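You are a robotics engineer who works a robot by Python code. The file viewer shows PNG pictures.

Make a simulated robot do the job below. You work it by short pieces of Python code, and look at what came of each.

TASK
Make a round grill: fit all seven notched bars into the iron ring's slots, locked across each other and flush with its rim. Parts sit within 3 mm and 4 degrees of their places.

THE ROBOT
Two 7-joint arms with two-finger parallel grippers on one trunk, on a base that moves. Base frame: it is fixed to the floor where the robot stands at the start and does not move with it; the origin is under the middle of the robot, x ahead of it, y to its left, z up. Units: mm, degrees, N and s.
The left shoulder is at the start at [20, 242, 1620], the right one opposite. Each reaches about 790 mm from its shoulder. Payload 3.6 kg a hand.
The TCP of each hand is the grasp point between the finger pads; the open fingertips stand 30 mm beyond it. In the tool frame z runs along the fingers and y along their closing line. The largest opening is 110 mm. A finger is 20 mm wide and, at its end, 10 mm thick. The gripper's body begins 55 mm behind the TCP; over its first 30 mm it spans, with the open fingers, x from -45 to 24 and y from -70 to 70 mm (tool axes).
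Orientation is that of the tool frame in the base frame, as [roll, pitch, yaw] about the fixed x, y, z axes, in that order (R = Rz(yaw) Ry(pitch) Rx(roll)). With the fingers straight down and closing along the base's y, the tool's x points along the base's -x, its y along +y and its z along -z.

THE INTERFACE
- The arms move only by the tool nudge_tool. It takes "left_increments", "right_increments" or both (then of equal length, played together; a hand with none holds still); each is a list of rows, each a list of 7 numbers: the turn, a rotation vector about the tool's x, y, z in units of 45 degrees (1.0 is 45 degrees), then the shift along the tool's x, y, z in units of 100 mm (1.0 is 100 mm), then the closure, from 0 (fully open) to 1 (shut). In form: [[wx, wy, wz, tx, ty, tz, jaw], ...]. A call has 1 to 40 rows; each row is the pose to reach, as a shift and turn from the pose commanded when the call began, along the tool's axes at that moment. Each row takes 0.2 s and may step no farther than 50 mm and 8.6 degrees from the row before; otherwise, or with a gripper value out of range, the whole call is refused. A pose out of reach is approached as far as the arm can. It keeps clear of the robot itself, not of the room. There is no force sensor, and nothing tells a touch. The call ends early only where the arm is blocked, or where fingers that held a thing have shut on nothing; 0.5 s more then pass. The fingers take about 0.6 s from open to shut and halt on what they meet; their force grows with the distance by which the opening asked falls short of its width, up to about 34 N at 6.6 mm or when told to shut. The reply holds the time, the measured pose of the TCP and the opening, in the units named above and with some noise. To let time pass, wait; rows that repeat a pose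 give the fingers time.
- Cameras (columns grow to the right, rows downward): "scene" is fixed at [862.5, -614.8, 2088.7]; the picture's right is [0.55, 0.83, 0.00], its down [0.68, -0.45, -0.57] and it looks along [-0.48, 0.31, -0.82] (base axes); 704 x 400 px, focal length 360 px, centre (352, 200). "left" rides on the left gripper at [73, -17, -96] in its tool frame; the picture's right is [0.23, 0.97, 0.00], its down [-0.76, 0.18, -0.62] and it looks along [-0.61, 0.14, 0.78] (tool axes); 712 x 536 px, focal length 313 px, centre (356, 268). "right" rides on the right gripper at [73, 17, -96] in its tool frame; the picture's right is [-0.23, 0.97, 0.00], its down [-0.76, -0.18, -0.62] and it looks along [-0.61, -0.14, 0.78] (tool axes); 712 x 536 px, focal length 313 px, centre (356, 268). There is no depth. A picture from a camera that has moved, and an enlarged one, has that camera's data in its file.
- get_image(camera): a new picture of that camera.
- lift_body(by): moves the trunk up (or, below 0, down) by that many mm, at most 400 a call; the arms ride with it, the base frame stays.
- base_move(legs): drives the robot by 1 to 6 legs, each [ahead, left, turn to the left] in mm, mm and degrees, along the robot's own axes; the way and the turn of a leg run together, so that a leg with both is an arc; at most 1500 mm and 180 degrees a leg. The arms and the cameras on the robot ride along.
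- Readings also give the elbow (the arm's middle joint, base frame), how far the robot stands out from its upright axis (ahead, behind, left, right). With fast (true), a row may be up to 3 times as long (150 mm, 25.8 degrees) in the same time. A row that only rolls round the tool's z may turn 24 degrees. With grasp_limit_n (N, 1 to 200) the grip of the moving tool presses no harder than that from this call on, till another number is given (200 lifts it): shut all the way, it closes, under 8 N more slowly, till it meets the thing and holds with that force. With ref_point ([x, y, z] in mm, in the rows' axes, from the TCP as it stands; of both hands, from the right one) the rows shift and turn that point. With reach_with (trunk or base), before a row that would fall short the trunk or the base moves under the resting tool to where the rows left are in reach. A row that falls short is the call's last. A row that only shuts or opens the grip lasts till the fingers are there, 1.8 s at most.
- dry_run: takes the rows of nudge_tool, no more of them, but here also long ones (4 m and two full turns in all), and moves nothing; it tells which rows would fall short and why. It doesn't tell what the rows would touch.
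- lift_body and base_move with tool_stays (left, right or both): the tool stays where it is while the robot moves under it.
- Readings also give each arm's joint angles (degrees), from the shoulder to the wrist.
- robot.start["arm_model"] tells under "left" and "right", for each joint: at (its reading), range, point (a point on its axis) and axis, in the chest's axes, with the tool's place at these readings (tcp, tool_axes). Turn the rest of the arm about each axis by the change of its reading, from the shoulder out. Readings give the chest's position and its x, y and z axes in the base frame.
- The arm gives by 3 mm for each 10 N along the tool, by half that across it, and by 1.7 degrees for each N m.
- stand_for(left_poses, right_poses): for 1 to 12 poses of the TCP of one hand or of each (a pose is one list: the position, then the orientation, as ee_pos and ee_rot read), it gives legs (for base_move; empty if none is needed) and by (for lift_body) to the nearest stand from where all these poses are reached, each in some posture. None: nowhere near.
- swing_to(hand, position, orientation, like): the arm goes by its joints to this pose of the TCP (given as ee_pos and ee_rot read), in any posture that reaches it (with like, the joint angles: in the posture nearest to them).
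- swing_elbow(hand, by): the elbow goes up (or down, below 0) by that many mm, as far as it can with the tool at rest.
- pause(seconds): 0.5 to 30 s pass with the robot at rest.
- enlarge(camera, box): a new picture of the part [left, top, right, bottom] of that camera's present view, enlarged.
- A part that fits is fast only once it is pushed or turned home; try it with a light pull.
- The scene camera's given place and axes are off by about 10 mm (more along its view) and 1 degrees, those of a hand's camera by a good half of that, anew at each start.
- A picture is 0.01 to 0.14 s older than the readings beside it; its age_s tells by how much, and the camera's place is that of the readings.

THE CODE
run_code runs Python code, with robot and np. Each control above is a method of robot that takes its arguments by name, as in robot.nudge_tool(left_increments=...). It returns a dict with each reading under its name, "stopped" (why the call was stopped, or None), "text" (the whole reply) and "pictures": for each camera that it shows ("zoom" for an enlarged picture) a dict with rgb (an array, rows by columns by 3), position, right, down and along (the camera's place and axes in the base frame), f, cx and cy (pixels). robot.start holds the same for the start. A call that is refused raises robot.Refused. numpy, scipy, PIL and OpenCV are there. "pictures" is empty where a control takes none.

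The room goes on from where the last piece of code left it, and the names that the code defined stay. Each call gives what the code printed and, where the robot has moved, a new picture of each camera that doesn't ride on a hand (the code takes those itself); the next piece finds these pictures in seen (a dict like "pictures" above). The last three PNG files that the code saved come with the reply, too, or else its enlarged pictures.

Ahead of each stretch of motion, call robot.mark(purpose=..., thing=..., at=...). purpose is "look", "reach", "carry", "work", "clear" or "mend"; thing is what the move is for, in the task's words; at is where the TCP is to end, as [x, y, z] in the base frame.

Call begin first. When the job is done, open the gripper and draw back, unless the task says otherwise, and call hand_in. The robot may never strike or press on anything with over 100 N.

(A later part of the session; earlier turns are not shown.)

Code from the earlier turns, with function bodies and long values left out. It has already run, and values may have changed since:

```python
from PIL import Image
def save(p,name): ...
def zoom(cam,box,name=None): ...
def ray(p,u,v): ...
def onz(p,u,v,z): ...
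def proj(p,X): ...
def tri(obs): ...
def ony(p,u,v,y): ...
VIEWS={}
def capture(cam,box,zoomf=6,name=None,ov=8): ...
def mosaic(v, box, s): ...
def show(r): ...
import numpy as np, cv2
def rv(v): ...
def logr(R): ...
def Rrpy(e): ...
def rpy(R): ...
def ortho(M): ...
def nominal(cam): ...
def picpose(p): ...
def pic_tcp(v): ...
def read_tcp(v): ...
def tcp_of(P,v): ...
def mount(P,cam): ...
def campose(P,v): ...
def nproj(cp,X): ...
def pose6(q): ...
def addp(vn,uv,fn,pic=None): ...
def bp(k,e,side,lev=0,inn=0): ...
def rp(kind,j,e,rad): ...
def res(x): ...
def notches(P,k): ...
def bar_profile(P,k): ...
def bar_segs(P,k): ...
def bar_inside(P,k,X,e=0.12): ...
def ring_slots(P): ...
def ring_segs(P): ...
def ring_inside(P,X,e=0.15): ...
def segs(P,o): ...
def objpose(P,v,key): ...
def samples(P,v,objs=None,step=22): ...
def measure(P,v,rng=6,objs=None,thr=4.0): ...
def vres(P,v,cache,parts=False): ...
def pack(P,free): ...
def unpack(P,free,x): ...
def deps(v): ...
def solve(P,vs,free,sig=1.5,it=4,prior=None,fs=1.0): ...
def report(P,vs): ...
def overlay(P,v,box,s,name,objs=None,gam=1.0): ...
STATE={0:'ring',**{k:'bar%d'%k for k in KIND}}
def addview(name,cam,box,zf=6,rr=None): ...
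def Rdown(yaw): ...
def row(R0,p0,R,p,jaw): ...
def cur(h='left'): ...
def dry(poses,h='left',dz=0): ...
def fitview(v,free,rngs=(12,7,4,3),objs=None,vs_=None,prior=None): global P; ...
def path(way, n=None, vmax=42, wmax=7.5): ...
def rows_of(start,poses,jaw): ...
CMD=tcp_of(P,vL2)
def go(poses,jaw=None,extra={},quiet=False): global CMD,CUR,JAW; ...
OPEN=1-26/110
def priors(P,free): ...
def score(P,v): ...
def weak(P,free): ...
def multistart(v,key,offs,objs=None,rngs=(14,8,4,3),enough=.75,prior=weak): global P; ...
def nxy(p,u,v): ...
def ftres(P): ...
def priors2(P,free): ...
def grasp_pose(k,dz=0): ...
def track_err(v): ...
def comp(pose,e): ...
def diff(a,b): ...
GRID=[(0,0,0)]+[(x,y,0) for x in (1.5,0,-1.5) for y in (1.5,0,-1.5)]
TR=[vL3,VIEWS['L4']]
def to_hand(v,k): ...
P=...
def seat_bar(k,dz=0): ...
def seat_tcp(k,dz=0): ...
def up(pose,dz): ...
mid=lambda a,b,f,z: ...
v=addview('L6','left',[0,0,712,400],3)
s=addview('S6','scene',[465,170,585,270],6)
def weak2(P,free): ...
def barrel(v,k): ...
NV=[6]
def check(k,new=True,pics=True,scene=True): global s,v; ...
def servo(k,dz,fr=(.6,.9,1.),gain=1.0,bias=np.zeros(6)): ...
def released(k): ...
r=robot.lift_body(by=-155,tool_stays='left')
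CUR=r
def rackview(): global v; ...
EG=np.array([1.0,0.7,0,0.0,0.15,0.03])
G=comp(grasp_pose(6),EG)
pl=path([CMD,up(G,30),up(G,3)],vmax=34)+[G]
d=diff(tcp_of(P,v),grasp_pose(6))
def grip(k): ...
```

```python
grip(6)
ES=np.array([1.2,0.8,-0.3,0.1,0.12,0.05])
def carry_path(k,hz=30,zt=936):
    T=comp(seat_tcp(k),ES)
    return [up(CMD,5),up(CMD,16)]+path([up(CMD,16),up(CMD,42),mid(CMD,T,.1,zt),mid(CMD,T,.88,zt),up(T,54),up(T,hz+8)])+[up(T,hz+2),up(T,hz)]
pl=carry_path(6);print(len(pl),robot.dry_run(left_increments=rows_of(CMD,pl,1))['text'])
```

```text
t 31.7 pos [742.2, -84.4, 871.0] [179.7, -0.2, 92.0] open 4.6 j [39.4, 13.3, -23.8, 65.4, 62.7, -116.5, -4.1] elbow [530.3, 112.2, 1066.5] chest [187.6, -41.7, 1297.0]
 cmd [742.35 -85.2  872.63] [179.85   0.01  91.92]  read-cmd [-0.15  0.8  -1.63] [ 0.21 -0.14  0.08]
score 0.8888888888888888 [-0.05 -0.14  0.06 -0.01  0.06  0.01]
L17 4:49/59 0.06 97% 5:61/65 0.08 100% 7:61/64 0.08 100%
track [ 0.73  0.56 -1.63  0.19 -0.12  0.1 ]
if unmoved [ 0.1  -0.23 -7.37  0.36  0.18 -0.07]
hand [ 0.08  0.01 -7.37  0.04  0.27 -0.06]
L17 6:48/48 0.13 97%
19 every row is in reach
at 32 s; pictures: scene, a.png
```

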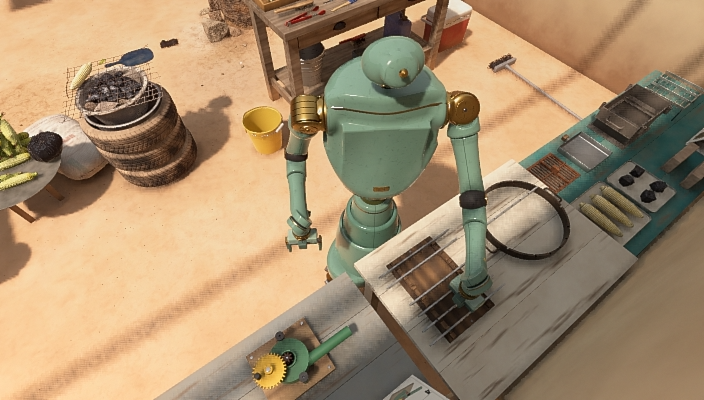

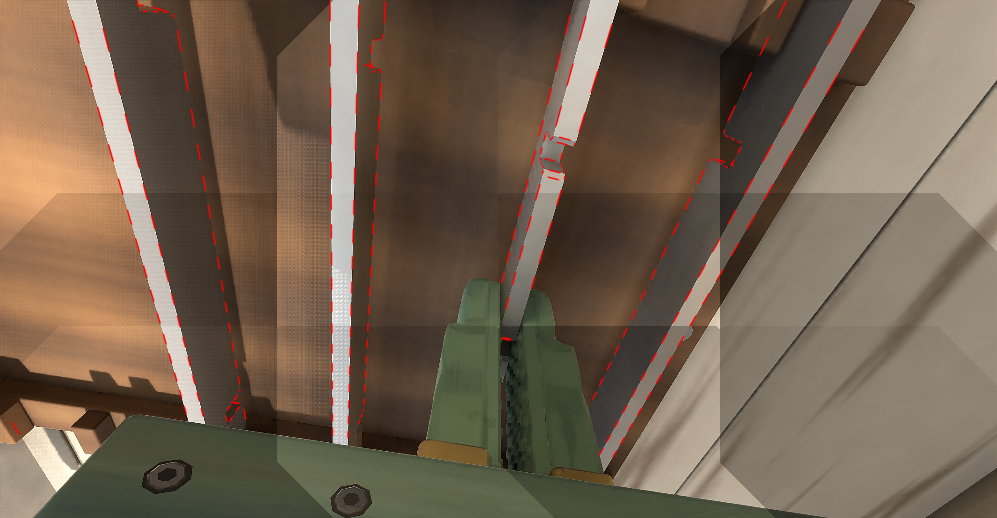

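```python
robot.mark(purpose='carry',thing='second notched carrier bar to the ring slots',at=seat_tcp(6)[1].round().tolist())
go(pl,quiet=True);E=check(6)
```

```text
t 35.9 pos [684.7, 379.6, 894.2] [179.8, -0.2, 91.9] open 4.6 j [-10.9, 38.3, 37.9, 88.4, 81.2, -121.6, -46.8] elbow [397.0, 356.5, 1059.9] chest [187.7, -42.7, 1296.3]
 cmd [684.39 377.91 893.28] [179.85  -0.17  91.96]  read-cmd [0.31 1.69 0.92] [ 0.03 -0.05 -0.06]
L18 0:149/153 0.13 99% 3:88/88 0.25 97% 6:47/52 0.20 97%
S18 0:487/519 0.10 98% 3:68/70 0.23 95% 6:41/46 0.35 80%
hand [ 0.05  0.07 -7.12  0.02  0.55 -0.09] v [ 1.19 -0.56 -0.41 -0.07  0.03 -0.01]
track [ 1.28  0.22 -0.03 -0.08 -0.01 -0.06] off [ 0.02 -0.58 30.52 -0.46 -0.16 -0.13]
bar6 vs seat: along -0.74  across ends 0.34 -0.42  height ends 31.83 29.21  rpy [-0.14  0.47 -0.13]
ring shift seen by scene [-0.03 -0.05  0.02]
at 36 s; pictures: scene, a.png, b.png
```

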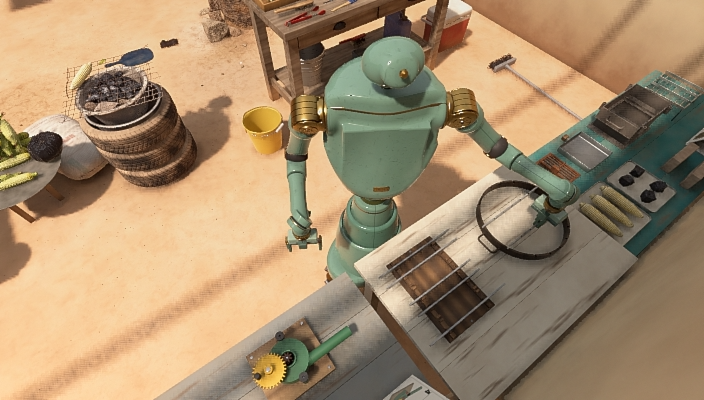

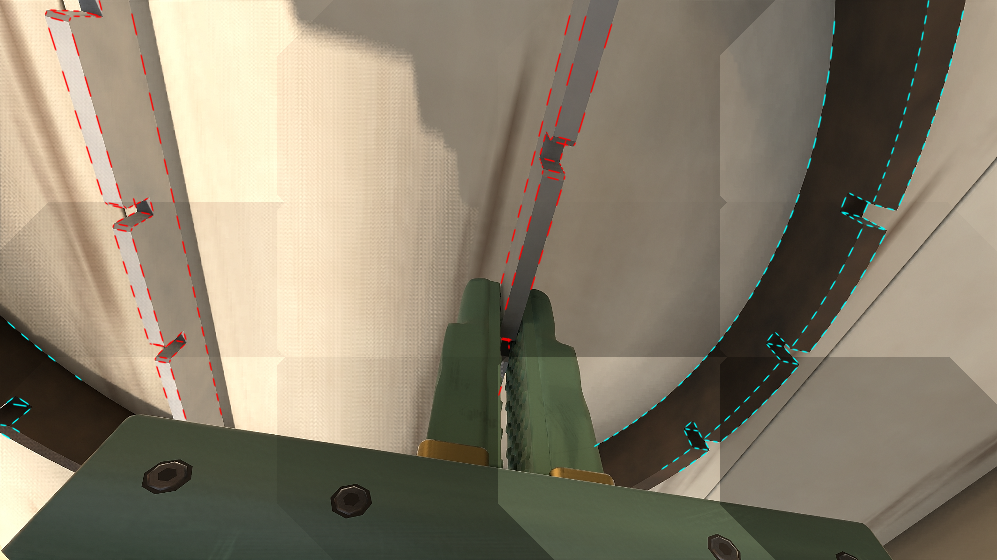

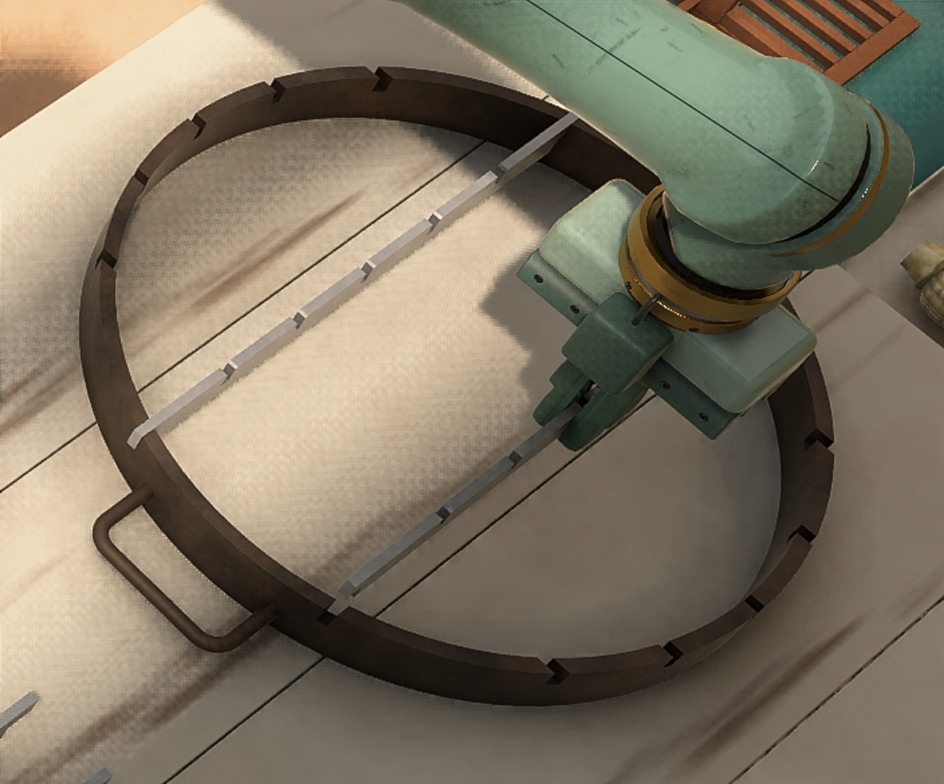

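```python
def weak2(P,free):
    out=[weak(P,free)]
    for k in free:
        if k.startswith('hand'): out.append((P[k][[1,3,5]]-[0,0,-.05])/[.02,.05,.02])
        if k.startswith('ring'): out.append(P[k][3:5]/.003)
    return np.concatenate(out)
fitview(v,['in3','v_'+v['name']],(4,3),objs=[0,3],vs_=[v,s],prior=weak2);print('in3',P['in3'])
E=check(6,False,False)
w=VIEWS['L17'];Ph=dict(P);fitview(w,['hand6'],(4,3),objs=[6],prior=weak2);print('at grip',P['hand6']);P=Ph
a=mosaic(w,[370,70,430,150],8)['rgb'];b=mosaic(v,[370,70,430,150],8)['rgb'];Image.fromarray(np.hstack([a,b])).save('a.png')
```

```text
in3 [-60.24   0.53  -0.03  -0.07   0.04  90.01]
L18 0:150/153 0.11 98% 3:88/88 0.10 100% 6:47/52 0.17 97%
S18 0:487/519 0.10 98% 3:68/70 0.13 95% 6:40/46 0.44 77%
hand [ 0.02  0.   -7.27  0.    0.59 -0.05] v [ 1.04 -0.58 -0.32 -0.03  0.01  0.01]
track [ 1.12  0.19  0.06 -0.04 -0.03 -0.03] off [-0.08 -0.63 30.46 -0.45 -0.19 -0.07]
bar6 vs seat: along -0.78  across ends 0.24 -0.16  height ends 31.75 29.18  rpy [-0.18  0.46 -0.07]
ring shift seen by scene [-0.03 -0.05  0.02]
at grip [ 0.08  0.   -7.35  0.01  0.27 -0.05]
at 36 s; pictures: a.png
```

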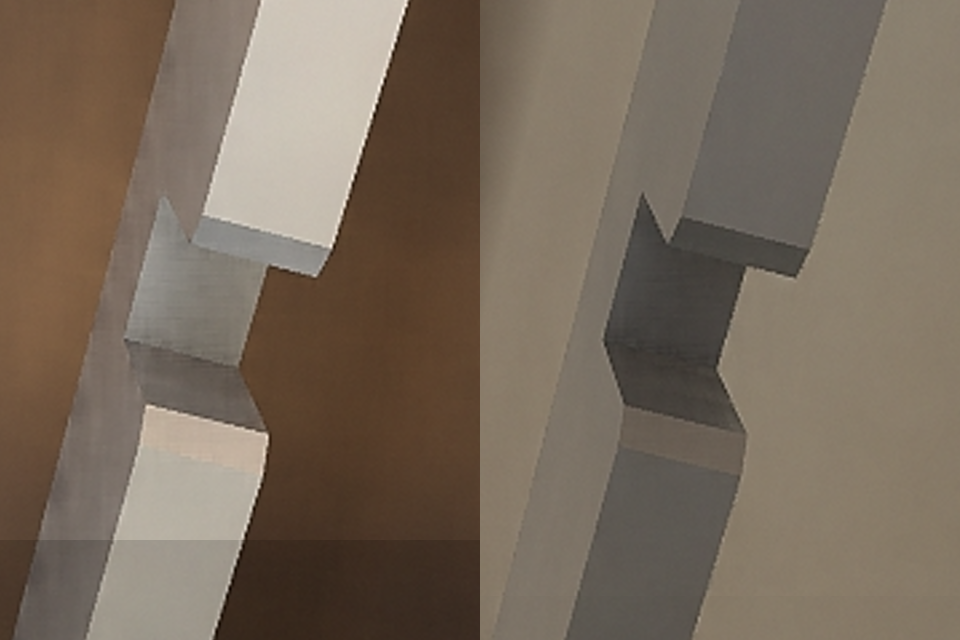

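```python
PITCH0={6:0.2}
def weak2(P,free):
    out=[weak(P,free)]
    for k in free:
        if k.startswith('hand'):
            out.append((P[k][[1,3,5]]-[0,0,-.06])/[.05,.1,.1])
            if int(k[4:]) in PITCH0:
                e=(P[k][4]-PITCH0[int(k[4:])]);out.append(np.array([e/.25]))
        if k.startswith('ring'): out.append(P[k][3:5]/.003)
    return np.concatenate(out)
E=check(6,False,False)
servo(6,15,fr=(.25,.6,.9,1.),gain=.9);E=check(6)
```

```text
L18 0:150/153 0.11 98% 3:88/88 0.09 100% 6:45/49 0.18 97%
S18 0:487/519 0.10 98% 3:68/70 0.13 95% 6:40/46 0.47 77%
hand [ 0.04  0.02 -7.25  0.01  0.36 -0.04] v [ 1.03 -0.58 -0.32 -0.03  0.01  0.01]
track [ 1.12  0.19  0.06 -0.04 -0.03 -0.03] off [-0.1  -0.63 30.48 -0.23 -0.18 -0.06]
bar6 vs seat: along -0.71  across ends 0.24 -0.12  height ends 31.13 29.82  rpy [-0.17  0.23 -0.06]
ring shift seen by scene [-0.03 -0.05  0.02]
t 37.0 pos [685.8, 380.4, 877.5] [179.8, -0.1, 91.9] open 4.6 j [-10.2, 37.5, 37.0, 86.0, 78.1, -118.1, -49.9] elbow [398.4, 352.5, 1059.4] chest [187.7, -42.6, 1296.3]
 cmd [684.48 378.48 877.8 ] [-180.     -0.38   92.02]  read-cmd [ 1.32  1.92 -0.3 ] [-0.27 -0.21 -0.12]
L19 0:140/142 0.11 98% 3:78/78 0.10 98% 6:48/50 0.16 97%
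S19 0:470/501 0.11 98% 3:67/68 0.14 97% 6:39/44 0.31 79%
hand [-0.    0.01 -7.46  0.01  0.33 -0.06] v [-0.22 -0.46 -0.28 -0.01  0.04  0.02]
track [ 1.26  0.55 -0.05 -0.3  -0.16 -0.08] off [ 0.15  0.25 14.69 -0.25 -0.14 -0.07]
bar6 vs seat: along 0.16  across ends 0.00 -0.40  height ends 15.41 13.97  rpy [-0.14  0.25 -0.07]
ring shift seen by scene [-0.03 -0.05 -0.  ]
at 37 s; pictures: scene, a.png, b.png
```

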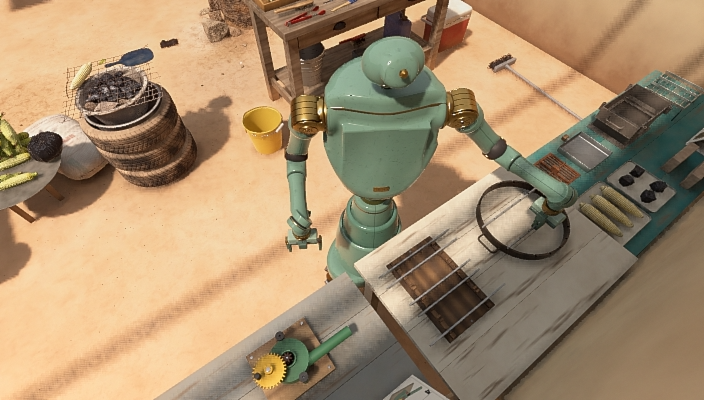

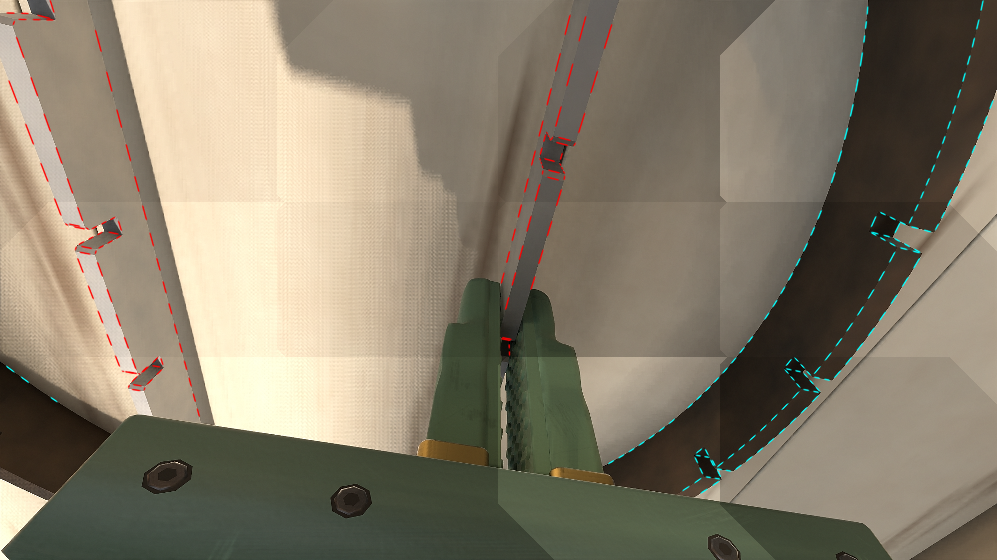

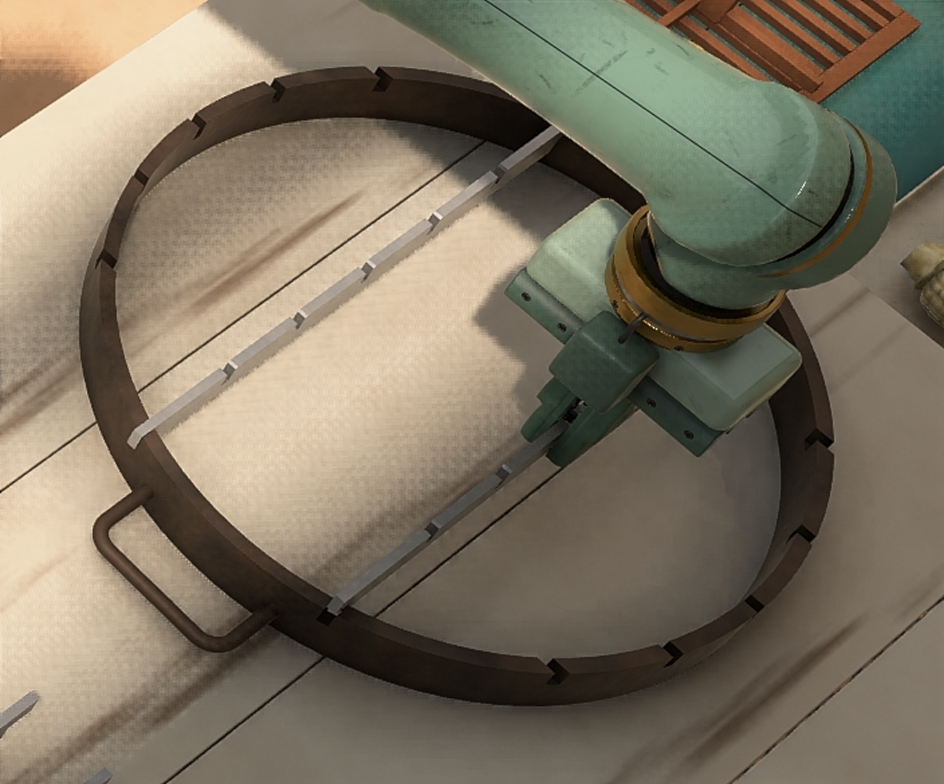

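```python
servo(6,7.5,fr=(.25,.6,1.),gain=.8);E=check(6)
```

```text
t 38.0 pos [686.3, 379.1, 870.6] [-179.8, -0.3, 91.8] open 4.6 j [-9.7, 37.4, 36.1, 84.7, 77.0, -117.1, -50.7] elbow [397.5, 350.8, 1060.1] chest [187.7, -42.6, 1296.3]
 cmd [684.36 378.28 870.61] [-179.89   -0.58   92.07]  read-cmd [ 1.94  0.82 -0.01] [-0.28  0.08 -0.27]
L20 0:130/133 0.11 99% 3:66/67 0.08 100% 6:46/48 0.16 100%
S20 0:459/494 0.10 99% 3:67/68 0.15 97% 6:37/42 0.18 83%
hand [ 0.01  0.01 -7.46  0.01  0.27 -0.04] v [0.42 0.43 0.1  0.04 0.06 0.06]
track [ 1.67  0.58  0.48 -0.22  0.18 -0.12] off [ 0.44  0.07  8.02  0.08  0.31 -0.04]
bar6 vs seat: along 0.09  across ends -0.23 -0.45  height ends 7.76 8.28  rpy [ 0.3  -0.09 -0.04]
ring shift seen by scene [-0.03 -0.05 -0.01]
at 38 s; pictures: scene, a.png, b.png
```

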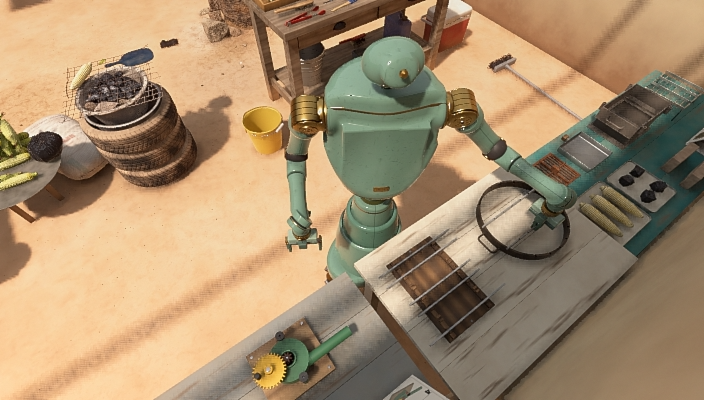

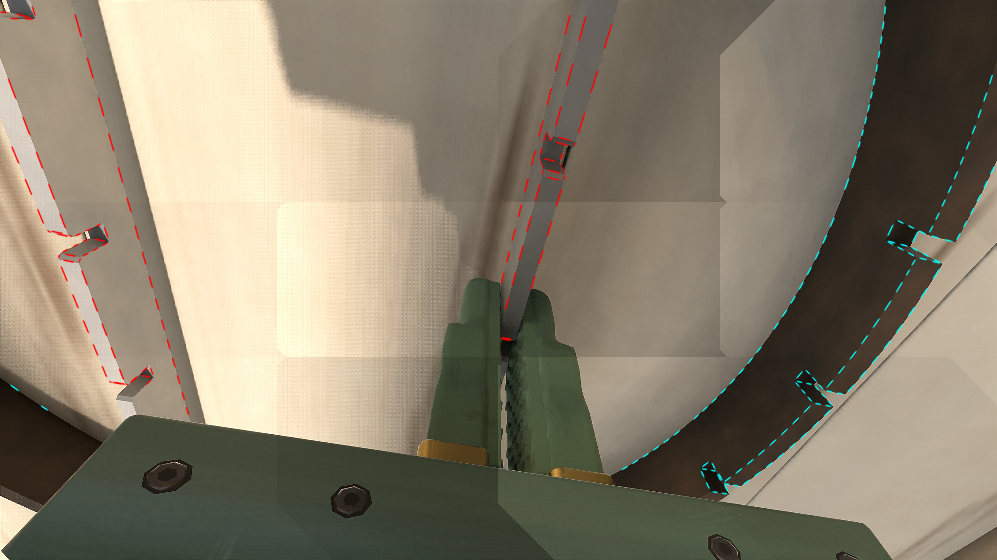

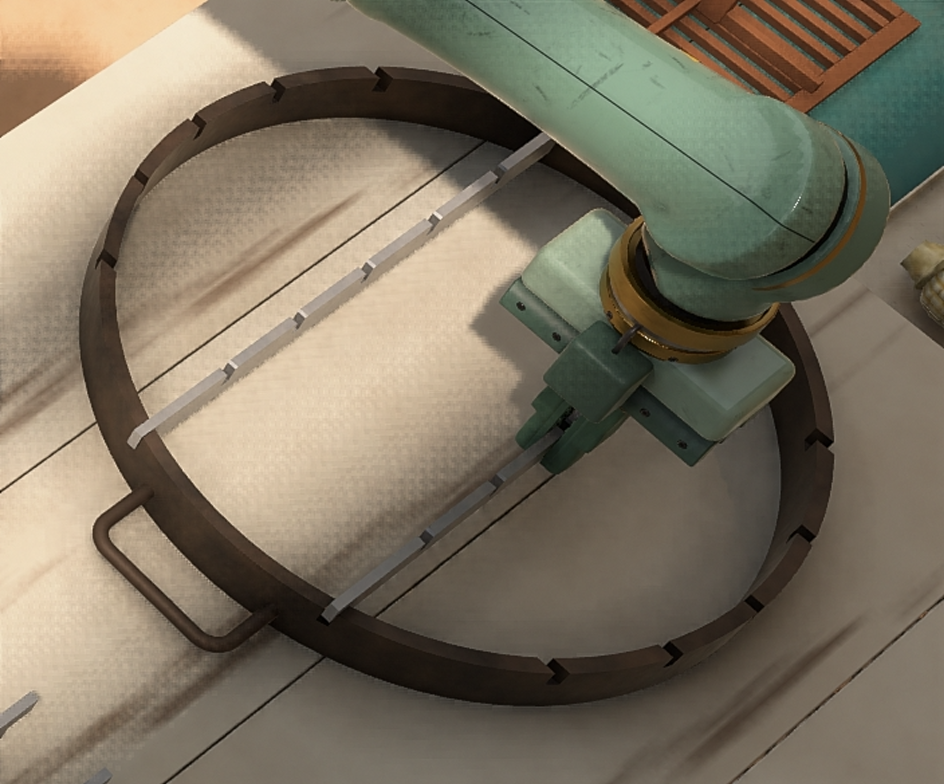

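```python
robot.mark(purpose='work',thing='press the second carrier bar home in the ring slots',at=seat_tcp(6)[1].round().tolist())
servo(6,-1.8,fr=(.4,.75,1.),gain=.5);E=check(6)
```

```text
t 39.0 pos [685.5, 378.5, 862.2] [-179.9, -0.4, 92.0] open 4.6 j [-9.3, 36.9, 35.5, 83.5, 75.3, -114.9, -52.2] elbow [401.3, 346.0, 1059.2] chest [187.4, -41.5, 1297.2]
 cmd [684.14 378.24 860.8 ] [179.96  -0.53  92.09]  read-cmd [1.36 0.26 1.4 ] [-0.14  0.14 -0.09]
L21 0:119/122 0.13 99% 3:47/49 0.08 100% 6:43/49 0.16 97%
S21 0:457/492 0.10 99% 3:65/67 0.13 98% 6:33/37 0.15 87%
hand [ 0.04  0.01 -7.49  0.    0.31 -0.05] v [ 0.37  0.15 -0.23  0.01  0.03 -0.05]
track [ 1.86 -0.35  2.23 -0.22  0.11 -0.13] off [ 0.41 -0.85 -0.07  0.01  0.08 -0.03]
bar6 vs seat: along -0.86  across ends -0.28 -0.43  height ends -0.11 -0.03  rpy [ 0.08 -0.01 -0.03]
ring shift seen by scene [-0.03 -0.05  0.  ]
at 39 s; pictures: scene, a.png, b.png
```

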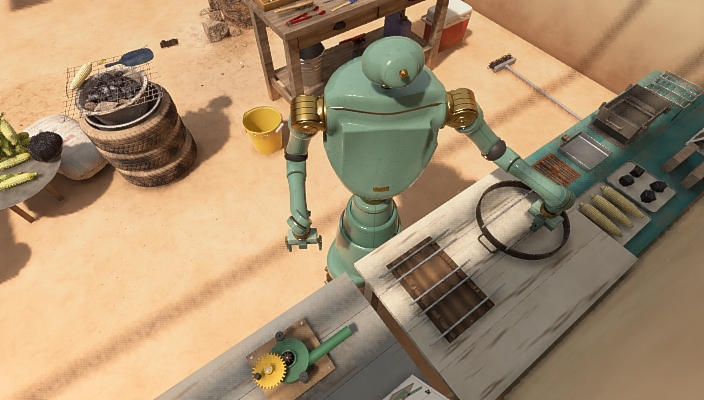

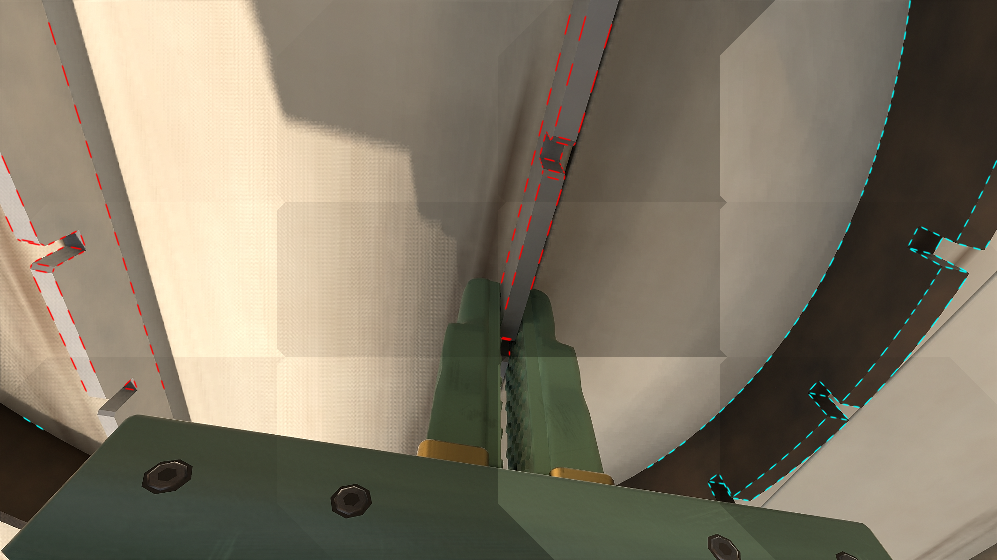

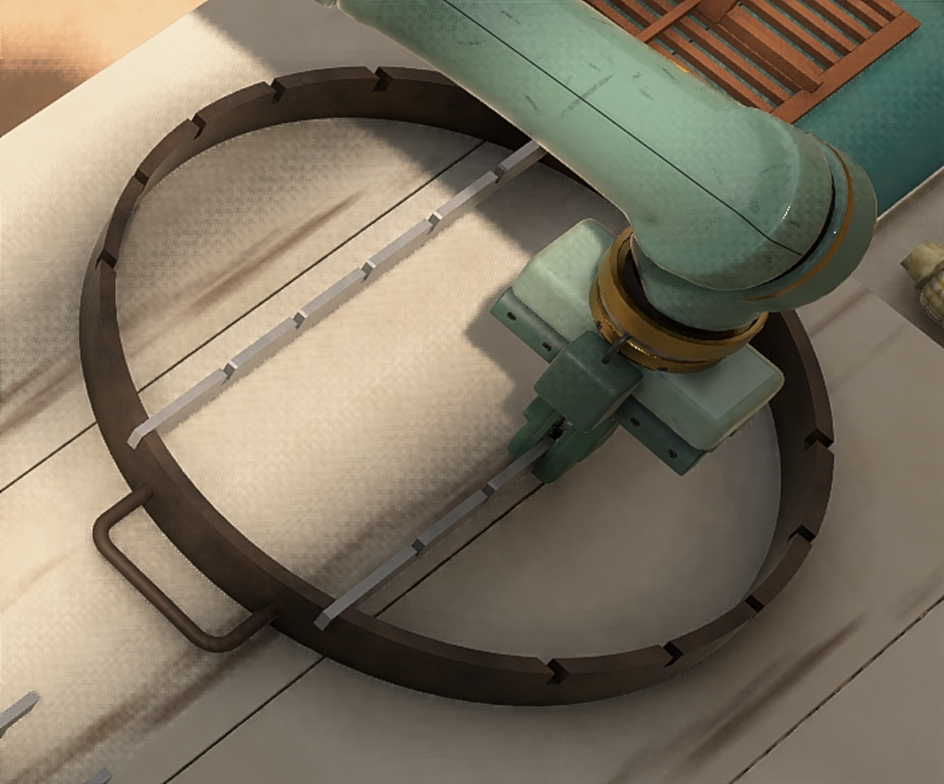

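```python
robot.mark(purpose='work',thing='slide the second carrier bar so its notches line up',at=seat_tcp(6)[1].round().tolist())
go([(CMD[0],CMD[1]+[-.15,.3,1.5]),(CMD[0],CMD[1]+[-.3,.8,1.8])],quiet=True);E=check(6,pics=False);save(mosaic(s,[466,172,584,270],5),'b.png')
```

```text
t 39.7 pos [685.5, 380.1, 863.7] [180.0, -0.4, 92.0] open 4.6 j [-9.5, 37.0, 35.6, 83.5, 75.3, -114.8, -52.3] elbow [397.3, 350.1, 1059.3] chest [187.7, -41.5, 1297.1]
 cmd [683.84 379.04 862.6 ] [179.96  -0.53  92.09]  read-cmd [1.66 1.06 1.1 ] [-0.14  0.04 -0.09]
L22 0:118/121 0.13 99% 3:46/47 0.06 100% 6:41/48 0.20 100%
S22 0:456/488 0.10 99% 3:66/67 0.14 96% 6:32/36 0.20 87%
hand [ 0.05  0.02 -7.51  0.01  0.35 -0.04] v [ 0.79 -0.23  0.09 -0.02  0.04 -0.  ]
track [ 2.22 -0.23  0.43 -0.15  0.06 -0.11] off [ 0.46  0.09 -0.09  0.04  0.03 -0.  ]
bar6 vs seat: along 0.09  across ends -0.44 -0.47  height ends -0.21 0.03  rpy [ 0.03 -0.04 -0.  ]
ring shift seen by scene [-0.03 -0.05  0.01]
at 40 s; pictures: scene, b.png
```

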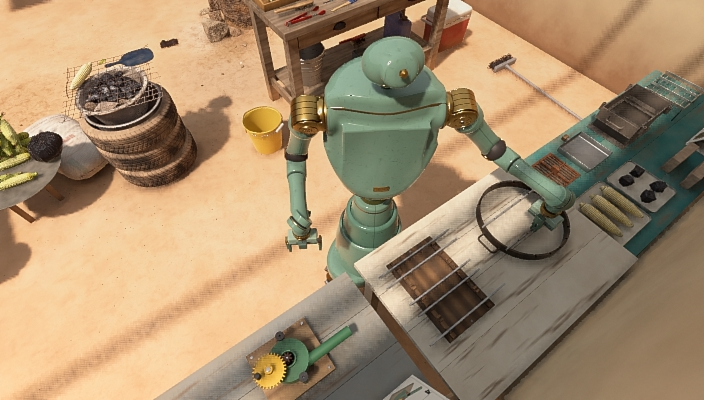

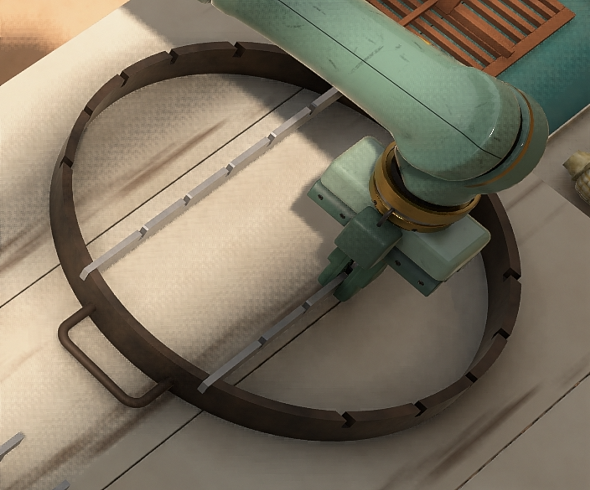

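```python
NAME={7:'longest notched cross bar',1:'medium notched cross bar',2:'medium notched cross bar',4:'short notched cross bar',5:'short notched cross bar',6:'second notched carrier bar'}
EG=np.array([0.9,0.6,-0.7,0.1,0.0,0.05])
def fetch(prev,k):
    G=comp(grasp_pose(k),EG)
    pl=path([CMD,up(CMD,36),mid(CMD,G,.12,926),mid(CMD,G,.88,930),up(G,38),up(G,14)])+[up(G,4),G]
    t=robot.dry_run(left_increments=rows_of(CMD,pl,OPEN))['text'];print(len(pl),t)
    assert t.startswith('every')
    robot.mark(purpose='clear',thing=NAME[prev],at=up(CMD,50)[1].round().tolist())
    go([CMD],OPEN,quiet=True);released(prev)
    assert CUR['left_opening']>22
    robot.mark(purpose='reach',thing=NAME[k]+' in the rack',at=G[1].round().tolist())
    go(pl,quiet=True);rackview();d=diff(tcp_of(P,v),grasp_pose(k));print('off',d)
    return d
d=fetch(6,7)
```

```text
17 every row is in reach
t 40.3 pos [686.2, 380.1, 863.1] [180.0, -0.4, 92.0] open 25.7 j [-9.3, 37.1, 35.6, 83.1, 75.3, -114.7, -52.6] elbow [397.3, 350.1, 1059.3] chest [187.9, -41.4, 1297.1]
 cmd [683.84 379.04 862.6 ] [179.96  -0.53  92.09]  read-cmd [2.36 1.06 0.5 ] [-0.14  0.04 -0.09]
t 44.1 pos [788.7, -82.0, 872.9] [-179.7, 0.0, 91.9] open 25.7 j [48.7, 12.4, -24.4, 48.5, 60.0, -107.8, -14.7] elbow [557.4, 88.6, 1100.1] chest [187.9, -41.5, 1297.4]
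 cmd [788.41 -83.53 873.32] [-180.      0.1    91.89]  read-cmd [ 0.29  1.53 -0.42] [0.09 0.3  0.01]
score 0.9483870967741935 [-0.25 -0.33 -0.49  0.   -0.   -0.02]
L23 4:27/31 0.08 100% 5:58/60 0.04 98% 7:63/64 0.11 100%
track [-0.32  0.99 -0.11  0.09  0.3   0.07]
off [-1.22  0.39  0.59 -0.01  0.3   0.02]
at 44 s; pictures: scene, a.png
```

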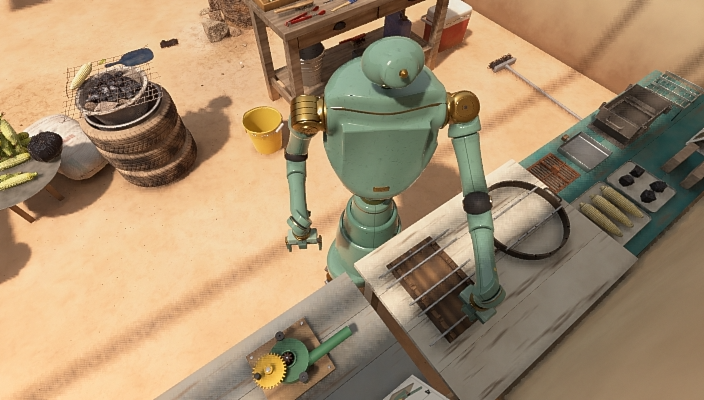

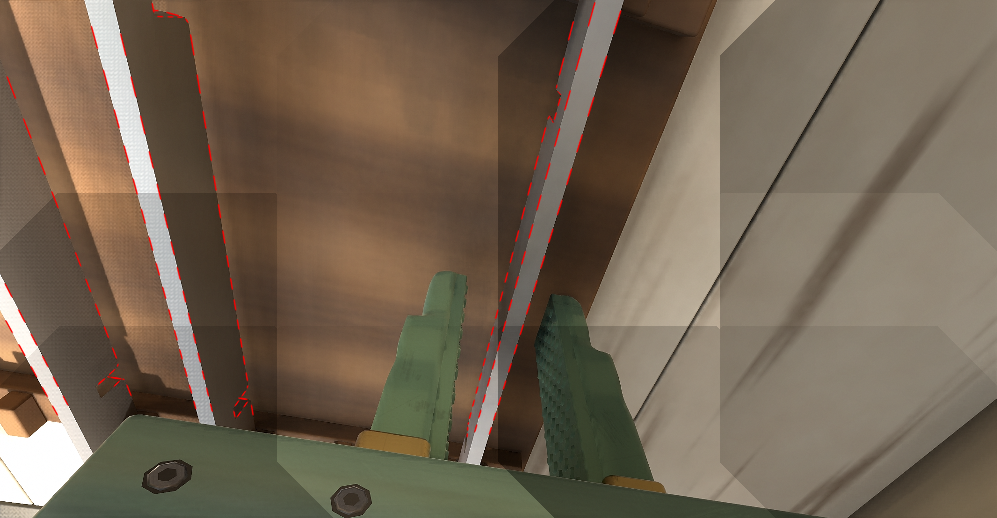

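```python
def grip(k,d):
    T=(CMD[0],CMD[1]-np.array([d[0]*.7,0,0]))
    if abs(d[0])>.6: go([T,T],[.86,1.0],quiet=True)
    else: go([CMD],1.0,quiet=True)
    P['hand%d'%k]=to_hand(v,k)*[1,0,1,0,1,0];STATE[k]='hand%d'%k
    if any(key.startswith('bar') for key in STATE.values()):
        rackview();print('if unmoved',to_hand(v,k));P['hand%d'%k]=to_hand(v,k)*[1,0,1,0,1,0]
    PITCH0[k]=P['hand%d'%k][4]
    fitview(v,['hand%d'%k],(8,4,3),objs=[k],prior=weak2);print('hand',P['hand%d'%k]);report(P,[v]);overlay(P,v,[0,0,712,370],1.4,'a.png')
grip(7,d)
ES=np.array([1.2,0.5,-0.1,0.0,0.05,0.0])
pl=carry_path(7,hz=29,zt=930);print(len(pl),robot.dry_run(left_increments=rows_of(CMD,pl,1))['text'])
print(np.array([np.r_[p,rpy(R)[2]] for R,p in pl]))
```

```text
t 45.1 pos [789.0, -82.2, 874.2] [-179.7, 0.0, 92.0] open 4.4 j [49.2, 12.3, -24.4, 47.6, 59.9, -107.3, -15.1] elbow [559.8, 86.5, 1102.8] chest [187.6, -41.8, 1297.4]
 cmd [789.26 -83.53 873.32] [-180.      0.1    91.89]  read-cmd [-0.26  1.33  0.88] [0.09 0.3  0.11]
score 0.9438202247191011 [ 0.3   0.05 -0.42 -0.03 -0.01 -0.04]
L24 4:26/29 0.07 100% 5:59/60 0.03 98%
track [0.21 0.19 0.28 0.08 0.31 0.07]
if unmoved [ 0.42  0.09 -9.98 -0.26 -0.01 -0.02]
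hand [  0.4   -0.   -10.41  -0.02  -0.    -0.05]
L24 7:36/36 0.08 97%
19 every row is in reach
[[ 789.26  -83.53  878.32   91.89]
 [ 789.26  -83.53  889.32   91.89]
 [ 789.26  -83.53  905.81   91.89]
 [ 782.62  -64.94  926.06   95.53]
 [ 769.19  -27.39  930.    102.89]
 [ 755.76   10.16  930.    110.25]
 [ 742.33   47.7   930.    117.61]
 [ 728.9    85.25  930.    124.96]
 [ 715.48  122.8   930.    132.32]
 [ 702.05  160.35  930.    139.68]
 [ 688.62  197.9   930.    147.04]
 [ 675.19  235.45  930.    154.4 ]
 [ 661.76  273.    930.    161.75]
 [ 648.33  310.55  930.    169.11]
 [ 634.91  348.1   928.45  176.47]
 [ 624.82  376.3   919.6  -178.  ]
 [ 624.82  376.3   903.12 -178.  ]
 [ 624.82  376.3   897.12 -178.  ]
 [ 624.82  376.3   895.12 -178.  ]]
at 45 s; pictures: scene, a.png
```

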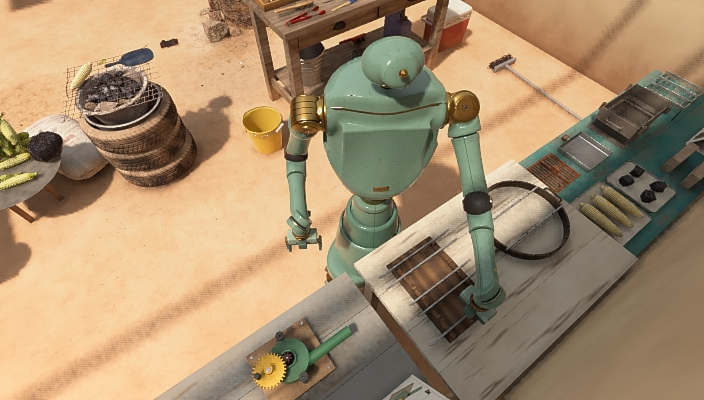

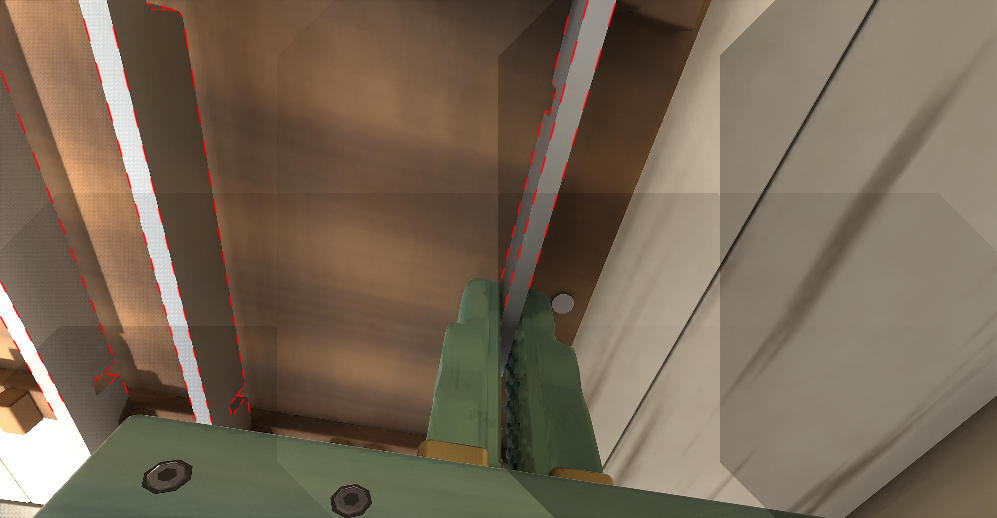

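```python
robot.mark(purpose='carry',thing='longest notched cross bar to the middle slots of the ring',at=seat_tcp(7)[1].round().tolist())
go(pl,quiet=True);E=check(7)
def refit_seated(k):
    ins=[key for key in STATE.values() if key.startswith('in')]
    fitview(v,ins+['v_'+v['name']],(4,3),objs=[0]+[int(i[2:]) for i in ins],vs_=[v,s],prior=weak2)
    for i in ins: print(i,P[i])
    return check(k,False,False)
E=refit_seated(7)
```

```text
t 49.4 pos [626.6, 376.9, 895.2] [179.9, 0.3, -177.9] open 4.5 j [-21.7, 31.9, 44.1, 101.2, 83.6, -123.6, 45.9] elbow [336.9, 360.4, 1058.5] chest [188.4, -40.2, 1296.8]
 cmd [624.82 376.3  895.12] [-179.98    0.05 -178.  ]  read-cmd [1.78 0.6  0.08] [ 0.13 -0.24  0.1 ]
L25 0:115/117 0.08 98% 3:130/132 0.19 99% 6:118/130 0.24 100% 7:36/37 0.15 100%
S25 0:488/515 0.11 97% 3:63/66 0.17 92% 6:65/70 0.18 90% 7:45/48 0.19 100%
hand [  0.22  -0.02 -10.53  -0.01  -0.02  -0.12] v [ 0.08 -0.76  0.08  0.06 -0.02 -0.05]
track [ 2.08 -0.63 -0.6   0.16 -0.29  0.09] off [ 1.07 -1.1  28.38  0.15 -0.32  0.02]
bar7 vs seat: along -1.15  across ends 1.03 1.14  height ends 29.34 27.42  rpy [-0.14  0.32  0.02]
ring shift seen by scene [-0.04 -0.03  0.02]
in3 [-60.28   0.51  -0.01  -0.05  -0.02  89.99]
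in6 [60.31  0.12  0.03  0.06 -0.01 90.  ]
L25 0:115/117 0.09 97% 3:130/132 0.14 99% 6:118/129 0.06 100% 7:36/37 0.16 100%
S25 0:487/514 0.10 97% 3:63/66 0.13 90% 6:66/70 0.15 90% 7:45/48 0.23 100%
hand [  0.22  -0.02 -10.58  -0.01  -0.02  -0.13] v [ 0.03 -0.71  0.1   0.04 -0.02 -0.06]
track [ 2.04 -0.59 -0.58  0.15 -0.29  0.08] off [ 1.03 -1.05 28.35  0.14 -0.33  0.  ]
bar7 vs seat: along -1.12  across ends 1.03 1.05  height ends 29.34 27.36  rpy [-0.13  0.33  0.  ]
ring shift seen by scene [-0.04 -0.03  0.02]
at 49 s; pictures: scene, a.png, b.png
```

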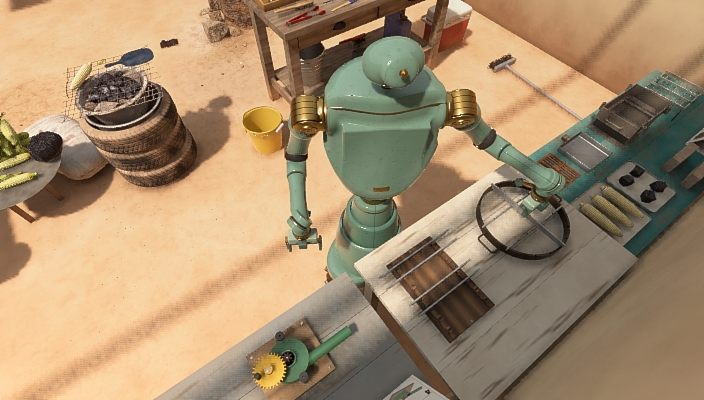

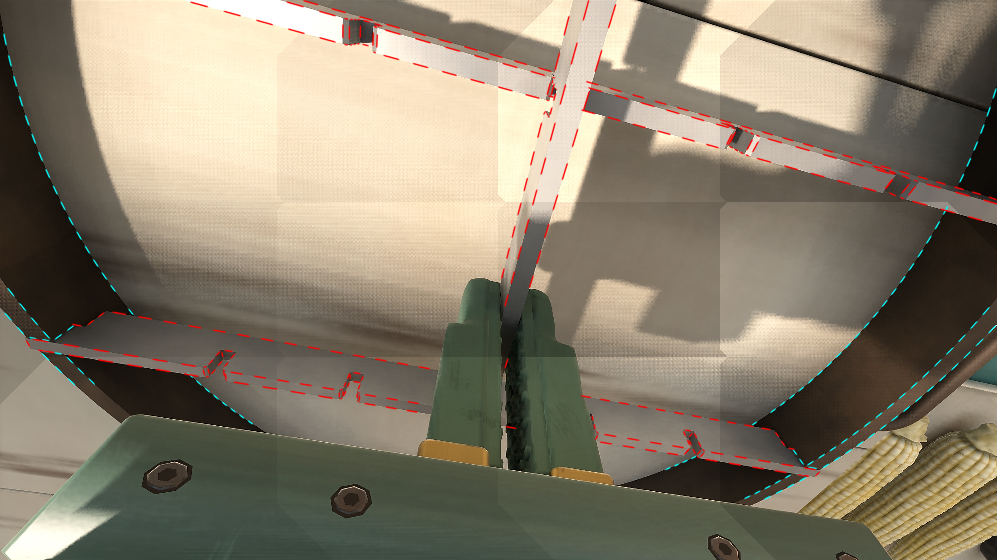

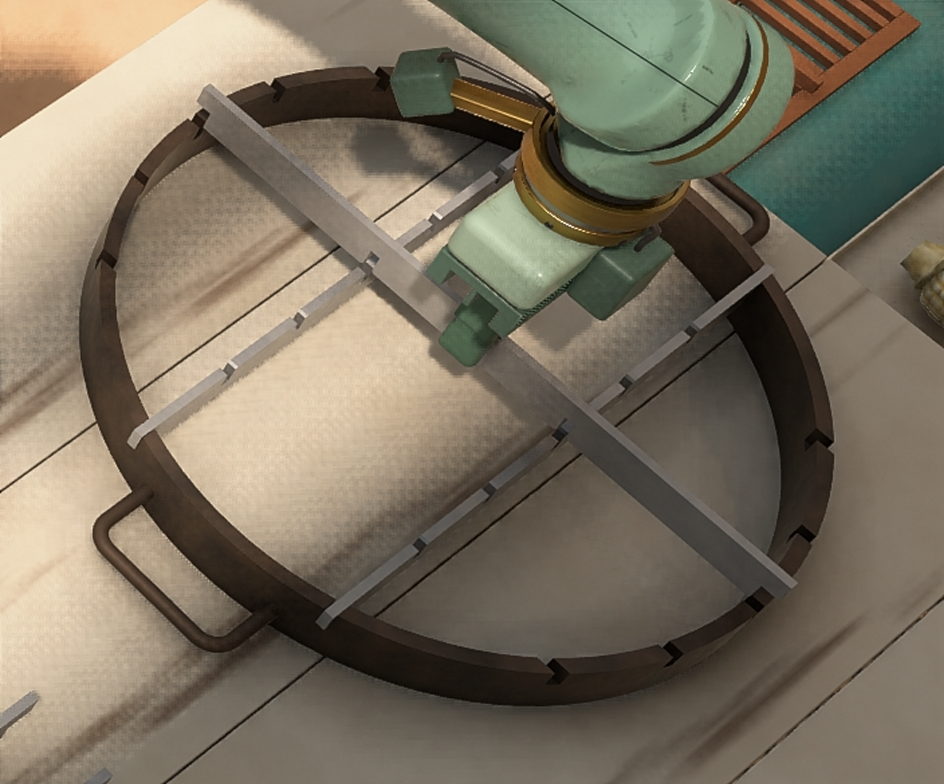

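```python
BI=np.array([0,0.12,0,0,0,0])
servo(7,15,fr=(.12,.4,.8,1.),gain=.95,bias=BI);E=check(7)
```

```text
t 50.5 pos [625.7, 377.6, 882.2] [-180.0, -0.4, -178.0] open 4.5 j [-20.4, 30.8, 43.8, 99.0, 81.4, -122.8, 43.5] elbow [337.9, 355.2, 1053.4] chest [188.3, -40.3, 1296.3]
 cmd [623.85 377.42 881.77] [-179.86   -0.26 -178.01]  read-cmd [1.85 0.18 0.43] [0.14 0.14 0.01]
L26 0:81/81 0.15 98% 3:134/137 0.18 100% 6:107/120 0.22 98% 7:36/37 0.12 100%
S26 0:476/501 0.10 98% 3:61/64 0.14 90% 6:63/67 0.26 85% 7:46/47 0.08 97%
hand [  0.25   0.   -10.08  -0.02  -0.01  -0.08] v [-0.9  -0.13 -0.39 -0.   -0.02 -0.03]
track [1.25 0.07 0.13 0.12 0.12 0.  ] off [-0.77  0.69 16.2  -0.01  0.39 -0.03]
bar7 vs seat: along 0.90  across ends -0.64 -0.80  height ends 15.03 17.38  rpy [-0.   -0.39 -0.03]
ring shift seen by scene [-0.03 -0.05  0.01]
at 50 s; pictures: scene, a.png, b.png
```

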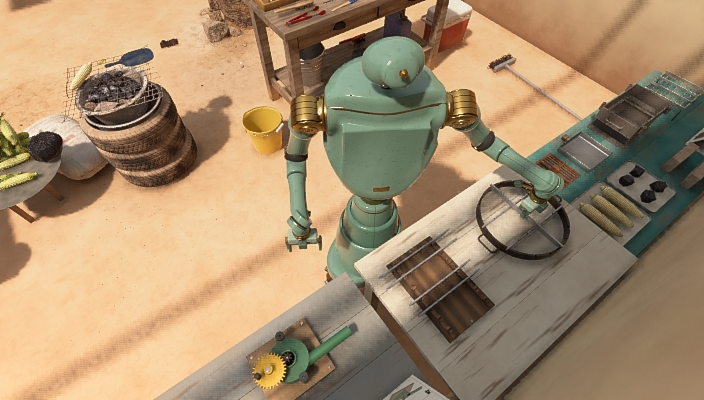

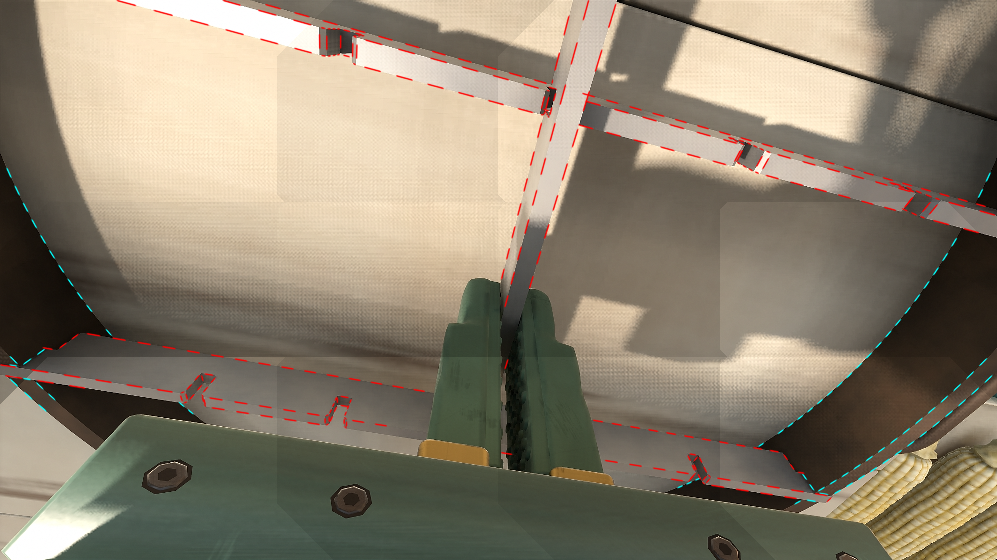

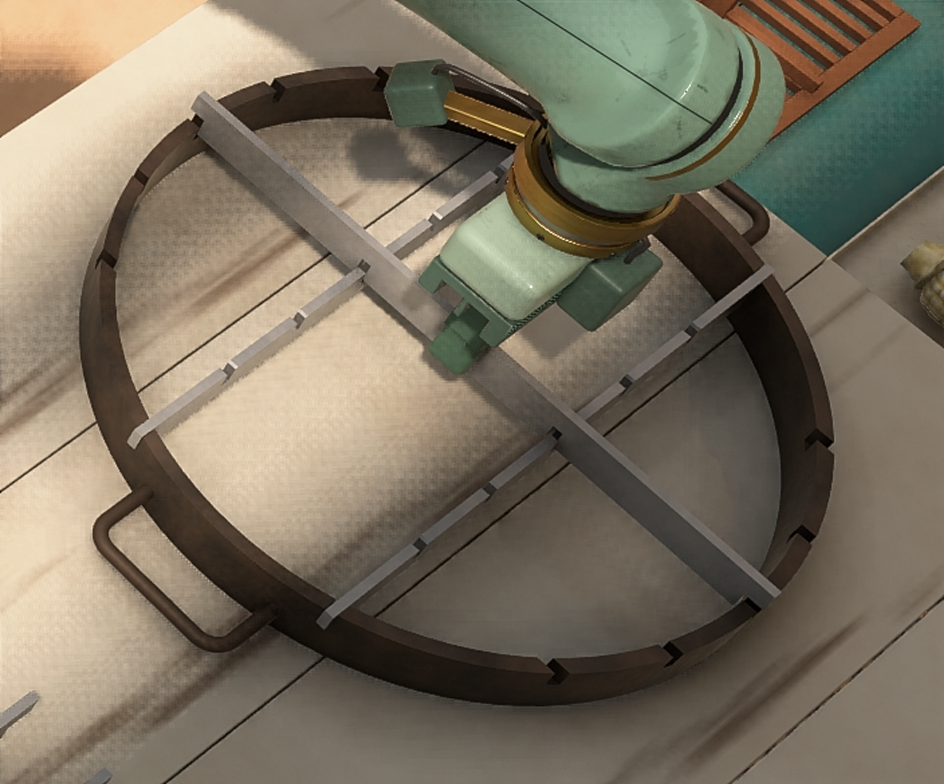

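```python
E=refit_seated(7)
servo(7,13.6,fr=(.6,1.),gain=.7);E=check(7);E=refit_seated(7)
```

```text
in3 [-60.29   0.5   -0.01  -0.04  -0.03  90.  ]
in6 [60.29  0.31  0.02  0.07 -0.01 90.01]
L26 0:81/81 0.09 97% 3:134/137 0.16 100% 6:107/120 0.06 99% 7:36/37 0.10 100%
S26 0:477/502 0.10 98% 3:61/64 0.14 90% 6:63/67 0.16 87% 7:46/47 0.07 97%
hand [  0.24  -0.   -10.14  -0.02  -0.03  -0.08] v [-0.92 -0.04 -0.42 -0.01 -0.03 -0.02]
track [1.23 0.16 0.1  0.11 0.11 0.01] off [-0.78  0.79 16.12 -0.02  0.4  -0.02]
bar7 vs seat: along 0.90  across ends -0.75 -0.86  height ends 14.93 17.30  rpy [ 0.01 -0.4  -0.02]
ring shift seen by scene [-0.03 -0.05  0.01]
t 51.2 pos [626.4, 378.5, 879.6] [-179.6, -0.1, -178.1] open 4.5 j [-19.9, 30.6, 43.6, 98.4, 80.7, -121.8, 42.5] elbow [338.7, 352.0, 1051.1] chest [188.3, -40.0, 1296.4]
 cmd [624.39 376.87 879.25] [-179.87    0.01 -177.99]  read-cmd [2.01 1.63 0.35] [-0.27  0.11 -0.11]
L27 0:77/77 0.11 97% 3:126/130 0.17 100% 6:115/125 0.06 99% 7:34/35 0.14 100%
S27 0:480/504 0.10 97% 3:61/64 0.14 86% 6:64/68 0.17 87% 7:40/42 0.10 100%
hand [  0.3   -0.   -10.09  -0.01  -0.01  -0.07] v [ 0.41 -1.12 -0.21  0.03 -0.07 -0.03]
track [ 3.08  0.19  0.29 -0.16  0.   -0.03] off [ 1.56  0.26 13.84 -0.28 -0.01 -0.04]
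bar7 vs seat: along -1.57  across ends 0.03 -0.22  height ends 13.83 13.85  rpy [ 0.28 -0.   -0.04]
ring shift seen by scene [-0.04 -0.03  0.02]
in3 [-60.27   0.49  -0.01  -0.04  -0.03  89.99]
in6 [60.31  0.32  0.03  0.1  -0.01 90.  ]
L27 0:77/77 0.11 97% 3:126/130 0.17 100% 6:114/125 0.07 99% 7:34/35 0.14 100%
S27 0:480/504 0.10 97% 3:61/64 0.13 86% 6:64/68 0.17 87% 7:40/42 0.10 100%
hand [  0.3   -0.   -10.08  -0.01  -0.01  -0.07] v [ 0.42 -1.12 -0.21  0.03 -0.07 -0.03]
track [ 3.1   0.18  0.28 -0.16  0.   -0.04] off [ 1.58  0.25 13.84 -0.28 -0.01 -0.05]
bar7 vs seat: along -1.59  across ends 0.05 -0.23  height ends 13.84 13.84  rpy [ 0.28 -0.   -0.05]
ring shift seen by scene [-0.04 -0.03  0.02]
at 51 s; pictures: scene, a.png, b.png
```

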